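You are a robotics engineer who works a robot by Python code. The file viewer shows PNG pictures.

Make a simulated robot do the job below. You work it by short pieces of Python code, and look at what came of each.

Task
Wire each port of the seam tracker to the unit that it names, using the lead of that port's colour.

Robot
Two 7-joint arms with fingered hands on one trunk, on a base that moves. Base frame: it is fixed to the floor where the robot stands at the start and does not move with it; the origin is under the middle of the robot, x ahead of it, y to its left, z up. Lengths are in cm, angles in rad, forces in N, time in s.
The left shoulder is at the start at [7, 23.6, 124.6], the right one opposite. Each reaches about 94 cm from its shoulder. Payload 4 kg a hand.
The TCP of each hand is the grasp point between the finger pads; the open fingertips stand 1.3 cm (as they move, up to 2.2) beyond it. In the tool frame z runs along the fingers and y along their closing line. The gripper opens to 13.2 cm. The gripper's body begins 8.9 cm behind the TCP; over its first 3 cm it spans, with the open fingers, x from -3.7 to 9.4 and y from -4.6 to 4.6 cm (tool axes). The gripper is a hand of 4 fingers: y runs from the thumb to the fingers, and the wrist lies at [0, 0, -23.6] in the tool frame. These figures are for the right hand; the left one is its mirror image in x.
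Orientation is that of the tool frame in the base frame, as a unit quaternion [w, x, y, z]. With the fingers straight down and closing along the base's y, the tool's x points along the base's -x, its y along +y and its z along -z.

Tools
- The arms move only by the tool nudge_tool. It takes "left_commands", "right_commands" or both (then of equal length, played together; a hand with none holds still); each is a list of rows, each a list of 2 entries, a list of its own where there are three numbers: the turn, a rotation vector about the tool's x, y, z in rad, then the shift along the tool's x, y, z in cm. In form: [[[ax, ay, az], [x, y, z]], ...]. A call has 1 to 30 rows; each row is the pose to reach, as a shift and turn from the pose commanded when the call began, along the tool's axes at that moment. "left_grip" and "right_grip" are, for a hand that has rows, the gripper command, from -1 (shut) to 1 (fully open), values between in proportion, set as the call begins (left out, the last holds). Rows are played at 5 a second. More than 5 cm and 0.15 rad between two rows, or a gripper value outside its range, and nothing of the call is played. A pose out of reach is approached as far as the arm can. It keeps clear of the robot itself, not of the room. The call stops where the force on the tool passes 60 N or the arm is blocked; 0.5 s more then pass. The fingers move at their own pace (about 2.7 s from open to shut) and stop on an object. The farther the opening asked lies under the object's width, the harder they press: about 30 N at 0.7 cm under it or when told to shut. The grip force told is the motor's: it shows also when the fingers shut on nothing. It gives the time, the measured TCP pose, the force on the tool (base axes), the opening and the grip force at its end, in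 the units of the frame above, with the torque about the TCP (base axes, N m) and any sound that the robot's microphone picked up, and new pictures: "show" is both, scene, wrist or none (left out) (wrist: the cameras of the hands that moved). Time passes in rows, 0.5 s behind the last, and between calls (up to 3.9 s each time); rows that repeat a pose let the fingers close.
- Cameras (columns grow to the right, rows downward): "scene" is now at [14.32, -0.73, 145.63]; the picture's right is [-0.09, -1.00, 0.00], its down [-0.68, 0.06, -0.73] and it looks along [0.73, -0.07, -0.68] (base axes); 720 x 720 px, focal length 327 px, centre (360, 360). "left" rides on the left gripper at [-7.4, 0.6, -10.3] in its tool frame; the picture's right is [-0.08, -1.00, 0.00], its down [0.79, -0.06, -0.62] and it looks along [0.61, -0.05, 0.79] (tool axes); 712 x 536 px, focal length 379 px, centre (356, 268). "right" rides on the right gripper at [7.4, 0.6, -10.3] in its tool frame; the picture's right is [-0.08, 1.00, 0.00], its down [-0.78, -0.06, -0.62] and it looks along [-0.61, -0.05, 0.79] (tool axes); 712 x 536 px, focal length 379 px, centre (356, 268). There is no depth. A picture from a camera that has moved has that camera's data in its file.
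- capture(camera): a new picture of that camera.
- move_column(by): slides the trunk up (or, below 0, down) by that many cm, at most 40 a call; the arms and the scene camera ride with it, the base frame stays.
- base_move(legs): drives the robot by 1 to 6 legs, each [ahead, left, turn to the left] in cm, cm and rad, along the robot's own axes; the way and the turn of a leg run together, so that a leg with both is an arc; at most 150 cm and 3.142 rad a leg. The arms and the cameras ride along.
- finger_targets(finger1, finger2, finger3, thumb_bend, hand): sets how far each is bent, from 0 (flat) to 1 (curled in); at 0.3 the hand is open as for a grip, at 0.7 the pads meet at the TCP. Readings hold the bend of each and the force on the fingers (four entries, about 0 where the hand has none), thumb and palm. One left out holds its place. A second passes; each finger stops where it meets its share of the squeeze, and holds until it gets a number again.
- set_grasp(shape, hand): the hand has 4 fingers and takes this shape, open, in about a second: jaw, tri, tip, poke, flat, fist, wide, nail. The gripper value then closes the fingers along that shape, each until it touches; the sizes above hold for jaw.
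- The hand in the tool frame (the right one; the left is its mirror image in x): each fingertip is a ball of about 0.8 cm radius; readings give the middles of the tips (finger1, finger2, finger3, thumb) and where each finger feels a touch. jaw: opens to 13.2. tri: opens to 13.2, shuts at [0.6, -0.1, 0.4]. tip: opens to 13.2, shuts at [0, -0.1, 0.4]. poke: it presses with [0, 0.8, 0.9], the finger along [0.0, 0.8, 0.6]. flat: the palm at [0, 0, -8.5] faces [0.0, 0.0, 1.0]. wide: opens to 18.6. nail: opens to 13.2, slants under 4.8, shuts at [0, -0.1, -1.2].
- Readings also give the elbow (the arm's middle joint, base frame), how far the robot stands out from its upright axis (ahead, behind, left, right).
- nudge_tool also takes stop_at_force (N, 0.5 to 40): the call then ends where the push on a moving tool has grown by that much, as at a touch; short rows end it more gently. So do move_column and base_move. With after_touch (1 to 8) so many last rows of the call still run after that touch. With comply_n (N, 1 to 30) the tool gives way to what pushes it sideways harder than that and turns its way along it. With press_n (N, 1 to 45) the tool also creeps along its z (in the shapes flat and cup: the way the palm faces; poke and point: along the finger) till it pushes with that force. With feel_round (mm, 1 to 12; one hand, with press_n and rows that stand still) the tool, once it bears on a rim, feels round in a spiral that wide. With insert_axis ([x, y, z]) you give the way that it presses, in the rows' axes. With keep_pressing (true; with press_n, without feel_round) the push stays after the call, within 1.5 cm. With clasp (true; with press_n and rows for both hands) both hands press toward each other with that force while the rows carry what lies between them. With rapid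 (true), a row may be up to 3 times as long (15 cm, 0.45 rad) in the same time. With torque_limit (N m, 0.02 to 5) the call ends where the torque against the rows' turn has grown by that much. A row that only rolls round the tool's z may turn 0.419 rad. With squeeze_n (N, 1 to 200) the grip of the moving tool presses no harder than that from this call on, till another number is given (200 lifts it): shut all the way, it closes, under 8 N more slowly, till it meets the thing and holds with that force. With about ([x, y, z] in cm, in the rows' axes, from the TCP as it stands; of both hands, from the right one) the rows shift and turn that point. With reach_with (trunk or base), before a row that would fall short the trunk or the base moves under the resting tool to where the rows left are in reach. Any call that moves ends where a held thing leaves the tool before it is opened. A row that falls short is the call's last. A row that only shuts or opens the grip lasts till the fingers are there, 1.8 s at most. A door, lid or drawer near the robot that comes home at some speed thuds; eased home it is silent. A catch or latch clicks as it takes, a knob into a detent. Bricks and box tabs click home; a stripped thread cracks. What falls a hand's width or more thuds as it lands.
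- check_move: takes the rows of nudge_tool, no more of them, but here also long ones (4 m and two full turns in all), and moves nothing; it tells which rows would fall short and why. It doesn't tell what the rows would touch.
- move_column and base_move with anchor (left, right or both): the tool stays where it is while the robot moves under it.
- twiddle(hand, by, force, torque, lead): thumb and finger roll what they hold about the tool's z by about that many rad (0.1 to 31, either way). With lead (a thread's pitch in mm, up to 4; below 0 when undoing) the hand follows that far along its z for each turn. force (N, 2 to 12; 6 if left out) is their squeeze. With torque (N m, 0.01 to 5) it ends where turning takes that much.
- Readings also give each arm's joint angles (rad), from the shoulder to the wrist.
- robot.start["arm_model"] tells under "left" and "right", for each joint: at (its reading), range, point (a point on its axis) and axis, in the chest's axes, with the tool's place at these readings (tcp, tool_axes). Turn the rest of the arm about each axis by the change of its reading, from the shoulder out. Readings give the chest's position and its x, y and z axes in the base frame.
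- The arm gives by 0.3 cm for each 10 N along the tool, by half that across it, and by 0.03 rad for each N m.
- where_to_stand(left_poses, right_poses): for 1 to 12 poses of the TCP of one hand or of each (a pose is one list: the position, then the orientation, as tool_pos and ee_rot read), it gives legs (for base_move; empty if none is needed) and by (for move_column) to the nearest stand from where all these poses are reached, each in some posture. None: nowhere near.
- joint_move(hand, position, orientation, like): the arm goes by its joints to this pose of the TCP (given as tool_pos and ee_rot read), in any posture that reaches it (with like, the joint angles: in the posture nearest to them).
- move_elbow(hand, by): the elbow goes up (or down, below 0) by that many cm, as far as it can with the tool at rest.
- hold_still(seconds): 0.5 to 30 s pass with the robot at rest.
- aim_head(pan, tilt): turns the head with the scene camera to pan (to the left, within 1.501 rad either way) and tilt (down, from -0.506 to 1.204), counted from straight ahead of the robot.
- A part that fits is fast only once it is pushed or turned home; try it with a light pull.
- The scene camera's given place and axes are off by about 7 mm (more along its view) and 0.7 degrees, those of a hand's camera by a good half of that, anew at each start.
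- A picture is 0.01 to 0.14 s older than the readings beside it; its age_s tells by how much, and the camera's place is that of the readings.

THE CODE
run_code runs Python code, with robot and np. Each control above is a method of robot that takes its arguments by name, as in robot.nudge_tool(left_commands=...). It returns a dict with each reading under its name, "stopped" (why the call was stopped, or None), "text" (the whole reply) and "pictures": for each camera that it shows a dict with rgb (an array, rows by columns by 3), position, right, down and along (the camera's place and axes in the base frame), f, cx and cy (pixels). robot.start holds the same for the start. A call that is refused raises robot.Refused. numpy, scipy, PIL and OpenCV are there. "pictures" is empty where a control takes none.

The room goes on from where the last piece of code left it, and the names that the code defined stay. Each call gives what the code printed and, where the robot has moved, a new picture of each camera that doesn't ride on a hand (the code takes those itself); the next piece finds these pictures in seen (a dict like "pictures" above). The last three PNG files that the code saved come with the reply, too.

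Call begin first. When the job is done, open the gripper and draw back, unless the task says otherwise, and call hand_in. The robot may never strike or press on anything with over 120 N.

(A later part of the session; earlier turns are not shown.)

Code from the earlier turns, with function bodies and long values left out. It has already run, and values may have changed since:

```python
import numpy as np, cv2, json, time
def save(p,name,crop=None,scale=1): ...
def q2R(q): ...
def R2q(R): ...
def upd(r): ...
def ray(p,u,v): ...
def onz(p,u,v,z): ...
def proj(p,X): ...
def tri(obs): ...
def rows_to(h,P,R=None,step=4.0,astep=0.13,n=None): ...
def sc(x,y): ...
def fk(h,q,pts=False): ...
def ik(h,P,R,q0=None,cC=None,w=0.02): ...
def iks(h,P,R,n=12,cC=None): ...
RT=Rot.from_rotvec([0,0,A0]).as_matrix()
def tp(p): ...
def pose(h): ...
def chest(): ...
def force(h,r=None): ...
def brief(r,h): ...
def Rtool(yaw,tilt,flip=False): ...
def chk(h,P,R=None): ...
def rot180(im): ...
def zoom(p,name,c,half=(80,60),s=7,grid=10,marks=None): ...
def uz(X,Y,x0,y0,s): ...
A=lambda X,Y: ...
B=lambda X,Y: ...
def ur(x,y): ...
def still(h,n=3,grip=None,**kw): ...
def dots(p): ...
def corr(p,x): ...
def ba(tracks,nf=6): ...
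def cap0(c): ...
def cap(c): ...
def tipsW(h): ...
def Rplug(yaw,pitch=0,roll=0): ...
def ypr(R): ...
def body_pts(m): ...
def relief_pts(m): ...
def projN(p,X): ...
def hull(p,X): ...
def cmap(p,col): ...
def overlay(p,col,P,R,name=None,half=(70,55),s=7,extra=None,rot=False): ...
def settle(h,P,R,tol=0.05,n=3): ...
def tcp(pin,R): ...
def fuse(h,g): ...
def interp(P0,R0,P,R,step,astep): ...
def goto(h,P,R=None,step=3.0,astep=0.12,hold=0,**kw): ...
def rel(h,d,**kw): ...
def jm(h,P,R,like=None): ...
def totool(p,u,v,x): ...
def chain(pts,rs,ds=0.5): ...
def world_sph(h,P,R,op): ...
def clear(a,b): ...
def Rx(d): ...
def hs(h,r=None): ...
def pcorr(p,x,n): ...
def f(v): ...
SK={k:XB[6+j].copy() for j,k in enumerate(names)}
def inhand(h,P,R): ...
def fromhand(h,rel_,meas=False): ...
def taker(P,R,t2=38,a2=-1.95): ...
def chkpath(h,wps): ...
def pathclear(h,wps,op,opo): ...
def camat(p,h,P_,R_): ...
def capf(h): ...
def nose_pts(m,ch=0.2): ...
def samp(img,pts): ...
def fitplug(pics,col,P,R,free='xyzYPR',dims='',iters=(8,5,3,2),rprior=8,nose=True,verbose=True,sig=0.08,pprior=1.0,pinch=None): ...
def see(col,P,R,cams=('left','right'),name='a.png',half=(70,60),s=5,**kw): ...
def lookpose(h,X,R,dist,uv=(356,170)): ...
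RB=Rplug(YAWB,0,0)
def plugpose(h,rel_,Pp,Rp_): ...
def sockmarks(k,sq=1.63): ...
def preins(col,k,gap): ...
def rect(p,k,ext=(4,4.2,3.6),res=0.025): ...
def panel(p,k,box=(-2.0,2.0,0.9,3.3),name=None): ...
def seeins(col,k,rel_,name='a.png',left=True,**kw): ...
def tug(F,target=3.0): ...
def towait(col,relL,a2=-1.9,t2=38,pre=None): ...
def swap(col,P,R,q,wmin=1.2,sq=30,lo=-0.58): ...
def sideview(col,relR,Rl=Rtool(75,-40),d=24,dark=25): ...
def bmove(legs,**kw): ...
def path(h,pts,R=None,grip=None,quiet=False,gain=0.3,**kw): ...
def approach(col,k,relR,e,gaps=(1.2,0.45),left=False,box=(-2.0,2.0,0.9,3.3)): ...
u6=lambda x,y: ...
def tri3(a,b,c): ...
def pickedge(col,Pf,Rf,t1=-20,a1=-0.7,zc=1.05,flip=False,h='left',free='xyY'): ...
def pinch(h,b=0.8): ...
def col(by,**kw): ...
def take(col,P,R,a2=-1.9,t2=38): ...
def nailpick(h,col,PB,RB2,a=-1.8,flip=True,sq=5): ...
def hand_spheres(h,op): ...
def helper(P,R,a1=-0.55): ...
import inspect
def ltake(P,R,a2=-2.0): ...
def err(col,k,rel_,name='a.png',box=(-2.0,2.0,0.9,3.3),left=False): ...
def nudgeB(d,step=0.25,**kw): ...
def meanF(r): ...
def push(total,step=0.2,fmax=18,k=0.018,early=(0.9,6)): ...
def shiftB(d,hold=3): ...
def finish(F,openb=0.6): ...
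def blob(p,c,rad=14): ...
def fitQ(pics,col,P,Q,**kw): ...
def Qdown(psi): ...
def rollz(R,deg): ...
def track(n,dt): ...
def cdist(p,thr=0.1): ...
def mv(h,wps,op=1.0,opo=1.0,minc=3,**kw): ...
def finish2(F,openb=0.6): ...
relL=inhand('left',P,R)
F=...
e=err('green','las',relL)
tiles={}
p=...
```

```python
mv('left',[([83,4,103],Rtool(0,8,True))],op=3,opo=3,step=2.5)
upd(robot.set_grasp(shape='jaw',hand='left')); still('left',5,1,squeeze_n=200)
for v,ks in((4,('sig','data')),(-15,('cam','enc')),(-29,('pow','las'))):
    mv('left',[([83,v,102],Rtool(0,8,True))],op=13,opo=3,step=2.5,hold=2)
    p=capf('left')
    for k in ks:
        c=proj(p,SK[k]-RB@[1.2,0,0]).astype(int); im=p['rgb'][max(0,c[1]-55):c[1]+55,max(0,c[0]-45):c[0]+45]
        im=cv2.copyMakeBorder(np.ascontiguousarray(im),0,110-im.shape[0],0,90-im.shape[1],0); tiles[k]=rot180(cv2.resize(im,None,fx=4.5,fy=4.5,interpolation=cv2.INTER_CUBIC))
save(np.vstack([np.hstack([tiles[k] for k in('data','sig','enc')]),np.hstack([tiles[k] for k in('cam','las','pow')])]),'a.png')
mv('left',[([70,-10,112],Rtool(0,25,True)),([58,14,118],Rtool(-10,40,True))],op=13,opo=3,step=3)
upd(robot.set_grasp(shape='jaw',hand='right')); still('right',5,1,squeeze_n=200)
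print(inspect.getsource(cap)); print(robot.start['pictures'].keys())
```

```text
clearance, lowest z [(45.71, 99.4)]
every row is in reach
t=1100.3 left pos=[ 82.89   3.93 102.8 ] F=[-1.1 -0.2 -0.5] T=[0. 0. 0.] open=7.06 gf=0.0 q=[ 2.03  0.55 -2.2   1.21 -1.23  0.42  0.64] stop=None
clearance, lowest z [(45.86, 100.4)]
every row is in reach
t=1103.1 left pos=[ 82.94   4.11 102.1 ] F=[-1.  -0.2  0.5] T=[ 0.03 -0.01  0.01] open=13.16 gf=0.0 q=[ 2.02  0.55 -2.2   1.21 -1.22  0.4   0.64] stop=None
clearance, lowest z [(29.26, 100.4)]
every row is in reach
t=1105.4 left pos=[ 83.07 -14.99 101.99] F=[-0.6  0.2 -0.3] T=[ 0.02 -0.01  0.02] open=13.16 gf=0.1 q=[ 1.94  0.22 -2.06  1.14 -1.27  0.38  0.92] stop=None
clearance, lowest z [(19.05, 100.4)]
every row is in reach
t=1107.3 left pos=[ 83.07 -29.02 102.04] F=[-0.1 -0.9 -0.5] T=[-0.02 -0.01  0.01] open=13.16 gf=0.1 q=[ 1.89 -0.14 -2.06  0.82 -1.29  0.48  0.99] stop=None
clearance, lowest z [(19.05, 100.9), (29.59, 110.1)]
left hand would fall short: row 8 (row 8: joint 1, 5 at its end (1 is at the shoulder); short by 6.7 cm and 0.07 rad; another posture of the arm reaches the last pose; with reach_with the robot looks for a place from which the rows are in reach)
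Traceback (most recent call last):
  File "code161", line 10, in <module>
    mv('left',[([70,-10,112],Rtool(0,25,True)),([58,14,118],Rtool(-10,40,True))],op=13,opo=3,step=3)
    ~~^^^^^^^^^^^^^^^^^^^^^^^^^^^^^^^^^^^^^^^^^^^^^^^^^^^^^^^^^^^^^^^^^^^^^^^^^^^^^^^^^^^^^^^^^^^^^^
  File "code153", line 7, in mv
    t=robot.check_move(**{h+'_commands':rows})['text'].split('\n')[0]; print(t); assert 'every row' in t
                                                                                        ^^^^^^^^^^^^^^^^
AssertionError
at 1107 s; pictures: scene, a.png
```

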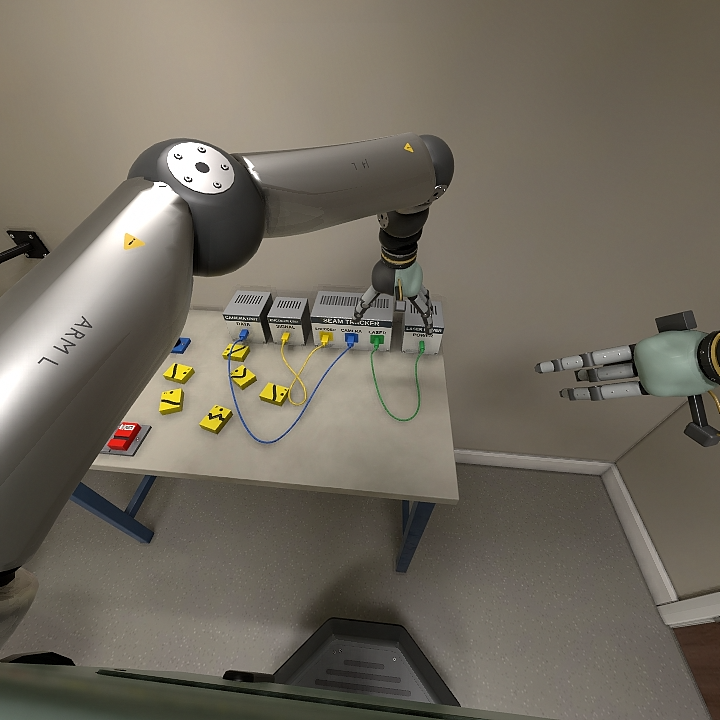

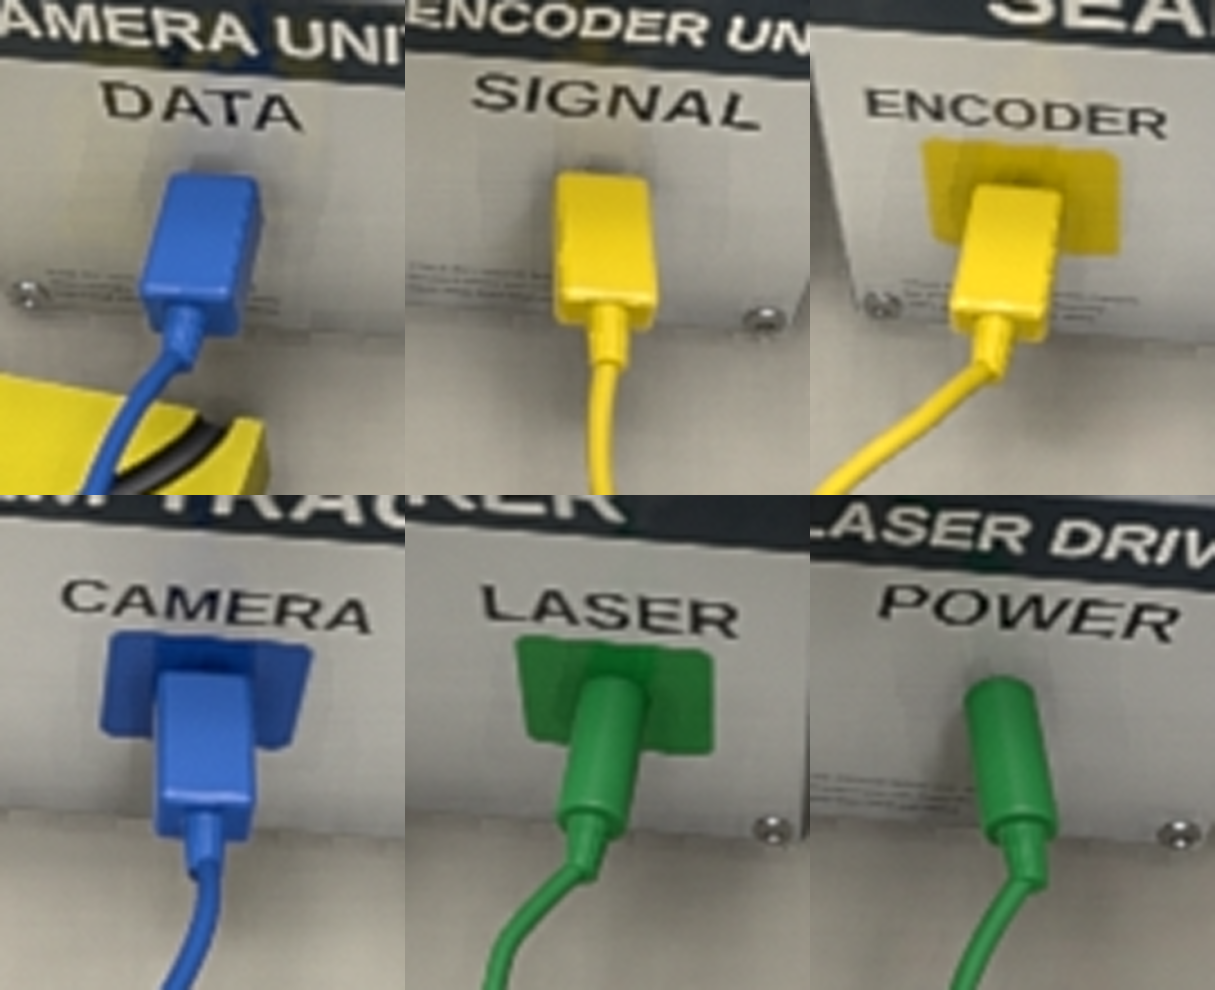

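```python
mv('left',[([74,-12,110],Rtool(0,25,True)),([68,8,116],Rtool(-20,40,True))],op=13,opo=3,step=3)
upd(robot.set_grasp(shape='jaw',hand='right')); still('right',5,1,squeeze_n=200)
r=bmove([[-14,0,0]])
print(robot.start['pictures'].keys())
s=cap('scene'); s0=dict(robot.start['pictures']['scene'])
for k in('position','right','down','along'): s0[k]=RT.T@np.array(s0[k])
def top(p,z=83.9):
    U,V=np.meshgrid(np.arange(108,54,-0.1),np.arange(68,-45,-0.1),indexing='ij'); uv=projN(p,np.c_[U.ravel(),V.ravel(),np.full(U.size,z)]).astype(np.float32)
    return cv2.remap(p['rgb'],uv[:,0].reshape(U.shape),uv[:,1].reshape(U.shape),cv2.INTER_CUBIC)
save(np.vstack([top(s0),top(s)]),'a.png'); hs('left'); hs('right')
```

```text
clearance, lowest z [(19.2, 100.9), (28.36, 108.2)]
every row is in reach
t=1109.1 left pos=[ 73.85 -11.91 109.95] F=[-0.1  0.2 -1. ] T=[-0.   -0.03 -0.02] open=13.16 gf=0.1 q=[ 2.2   0.59 -1.96  1.94 -1.25  0.05  1.32] stop=None
t=1111.3 left pos=[ 68.02   7.97 116.01] F=[-0.4  0.7 -0.1] T=[-0.   -0.03 -0.02] open=13.16 gf=0.1 q=[ 2.45  1.45 -1.95  2.17 -1.27  0.09  0.44] stop=None
t=1115.3 right pos=[ 52.04 -59.81 107.94] F=[ 0.4 -0.   0. ] T=[-0.05  0.   -0.03] open=13.18 gf=0.0 q=[ 2.06  1.49 -1.77  2.31 -1.17 -0.09  0.49] stop=None
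t=1115.3 left pos=[ 53.94   8.16 115.98] F=[ 0.5  1.1 -0.7] T=[-0.04  0.    0.  ] open=13.16 gf=0.0 q=[ 2.45  1.45 -1.95  2.17 -1.27  0.09  0.44] stop=None
base [  0.871 -27.742] -0.176
dict_keys(['scene', 'right', 'left'])
left jaw open 13.16 gf 0.0 bend [0.3, 0.3, 0.3, 0.27] ff [0.1, 0.1, 0.1, 0.1, 0.1, 0.1] tips [[-2.25, 7.4, 0.48], [-0.05, 7.34, 0.6], [2.28, 7.42, 0.5], [0.01, -7.66, 0.48]]
right jaw open 13.18 gf 0.0 bend [0.3, 0.3, 0.3, 0.3] ff [0.1, 0.1, 0.0, 0.1, 0.0, 0.1] tips [[2.28, 7.37, 0.49], [0.02, 7.36, 0.67], [-2.37, 7.42, 0.52], [-0.04, -7.56, 0.4]]
at 1115 s; pictures: scene, a.png
```

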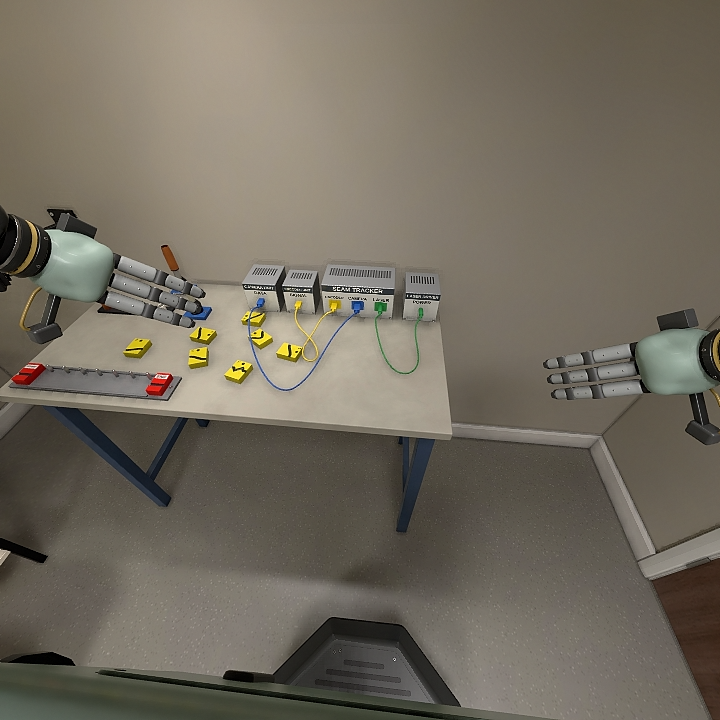

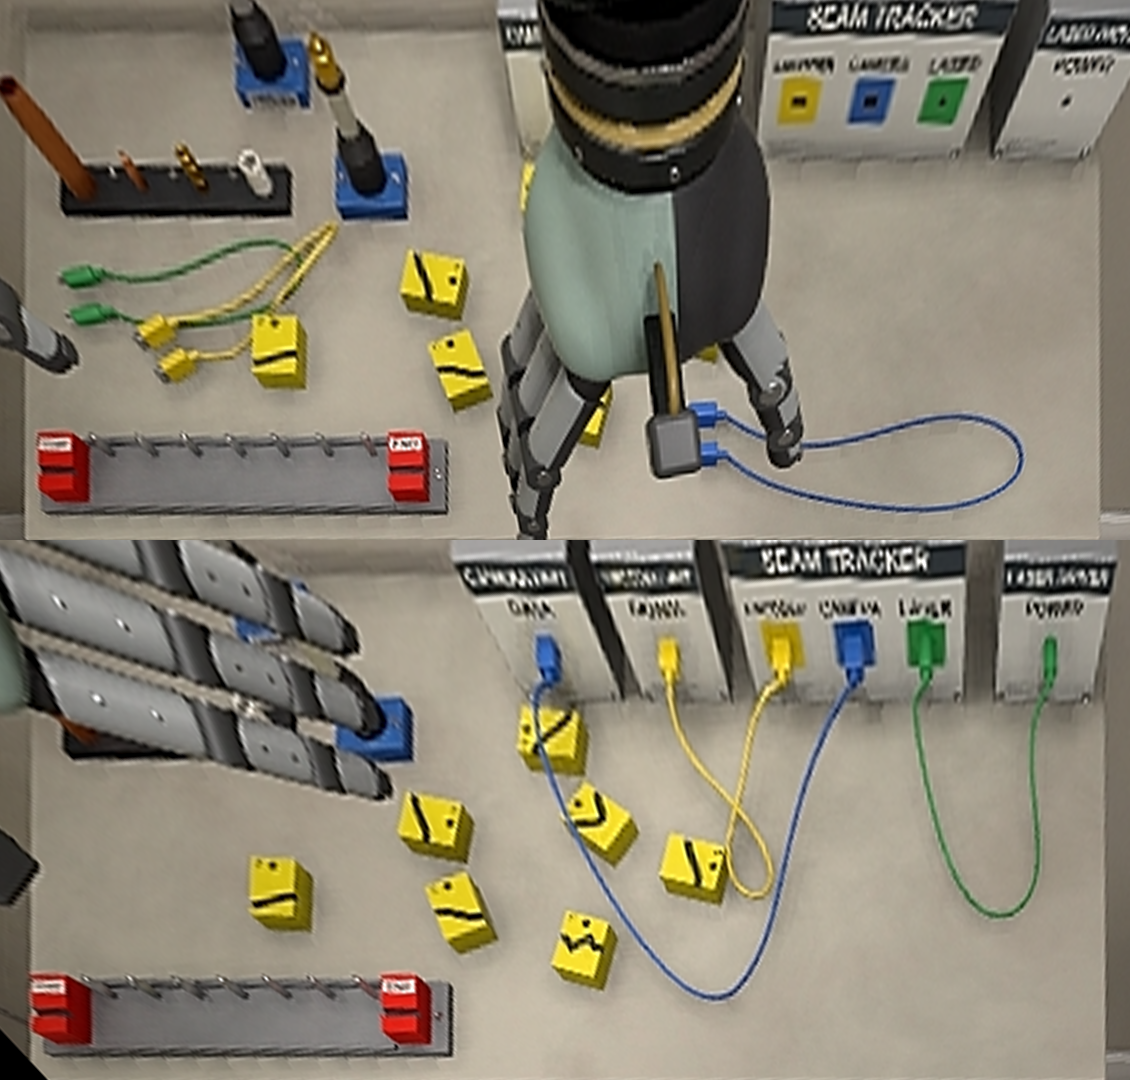

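Request:
hand_in()

```text
Handed in.
```

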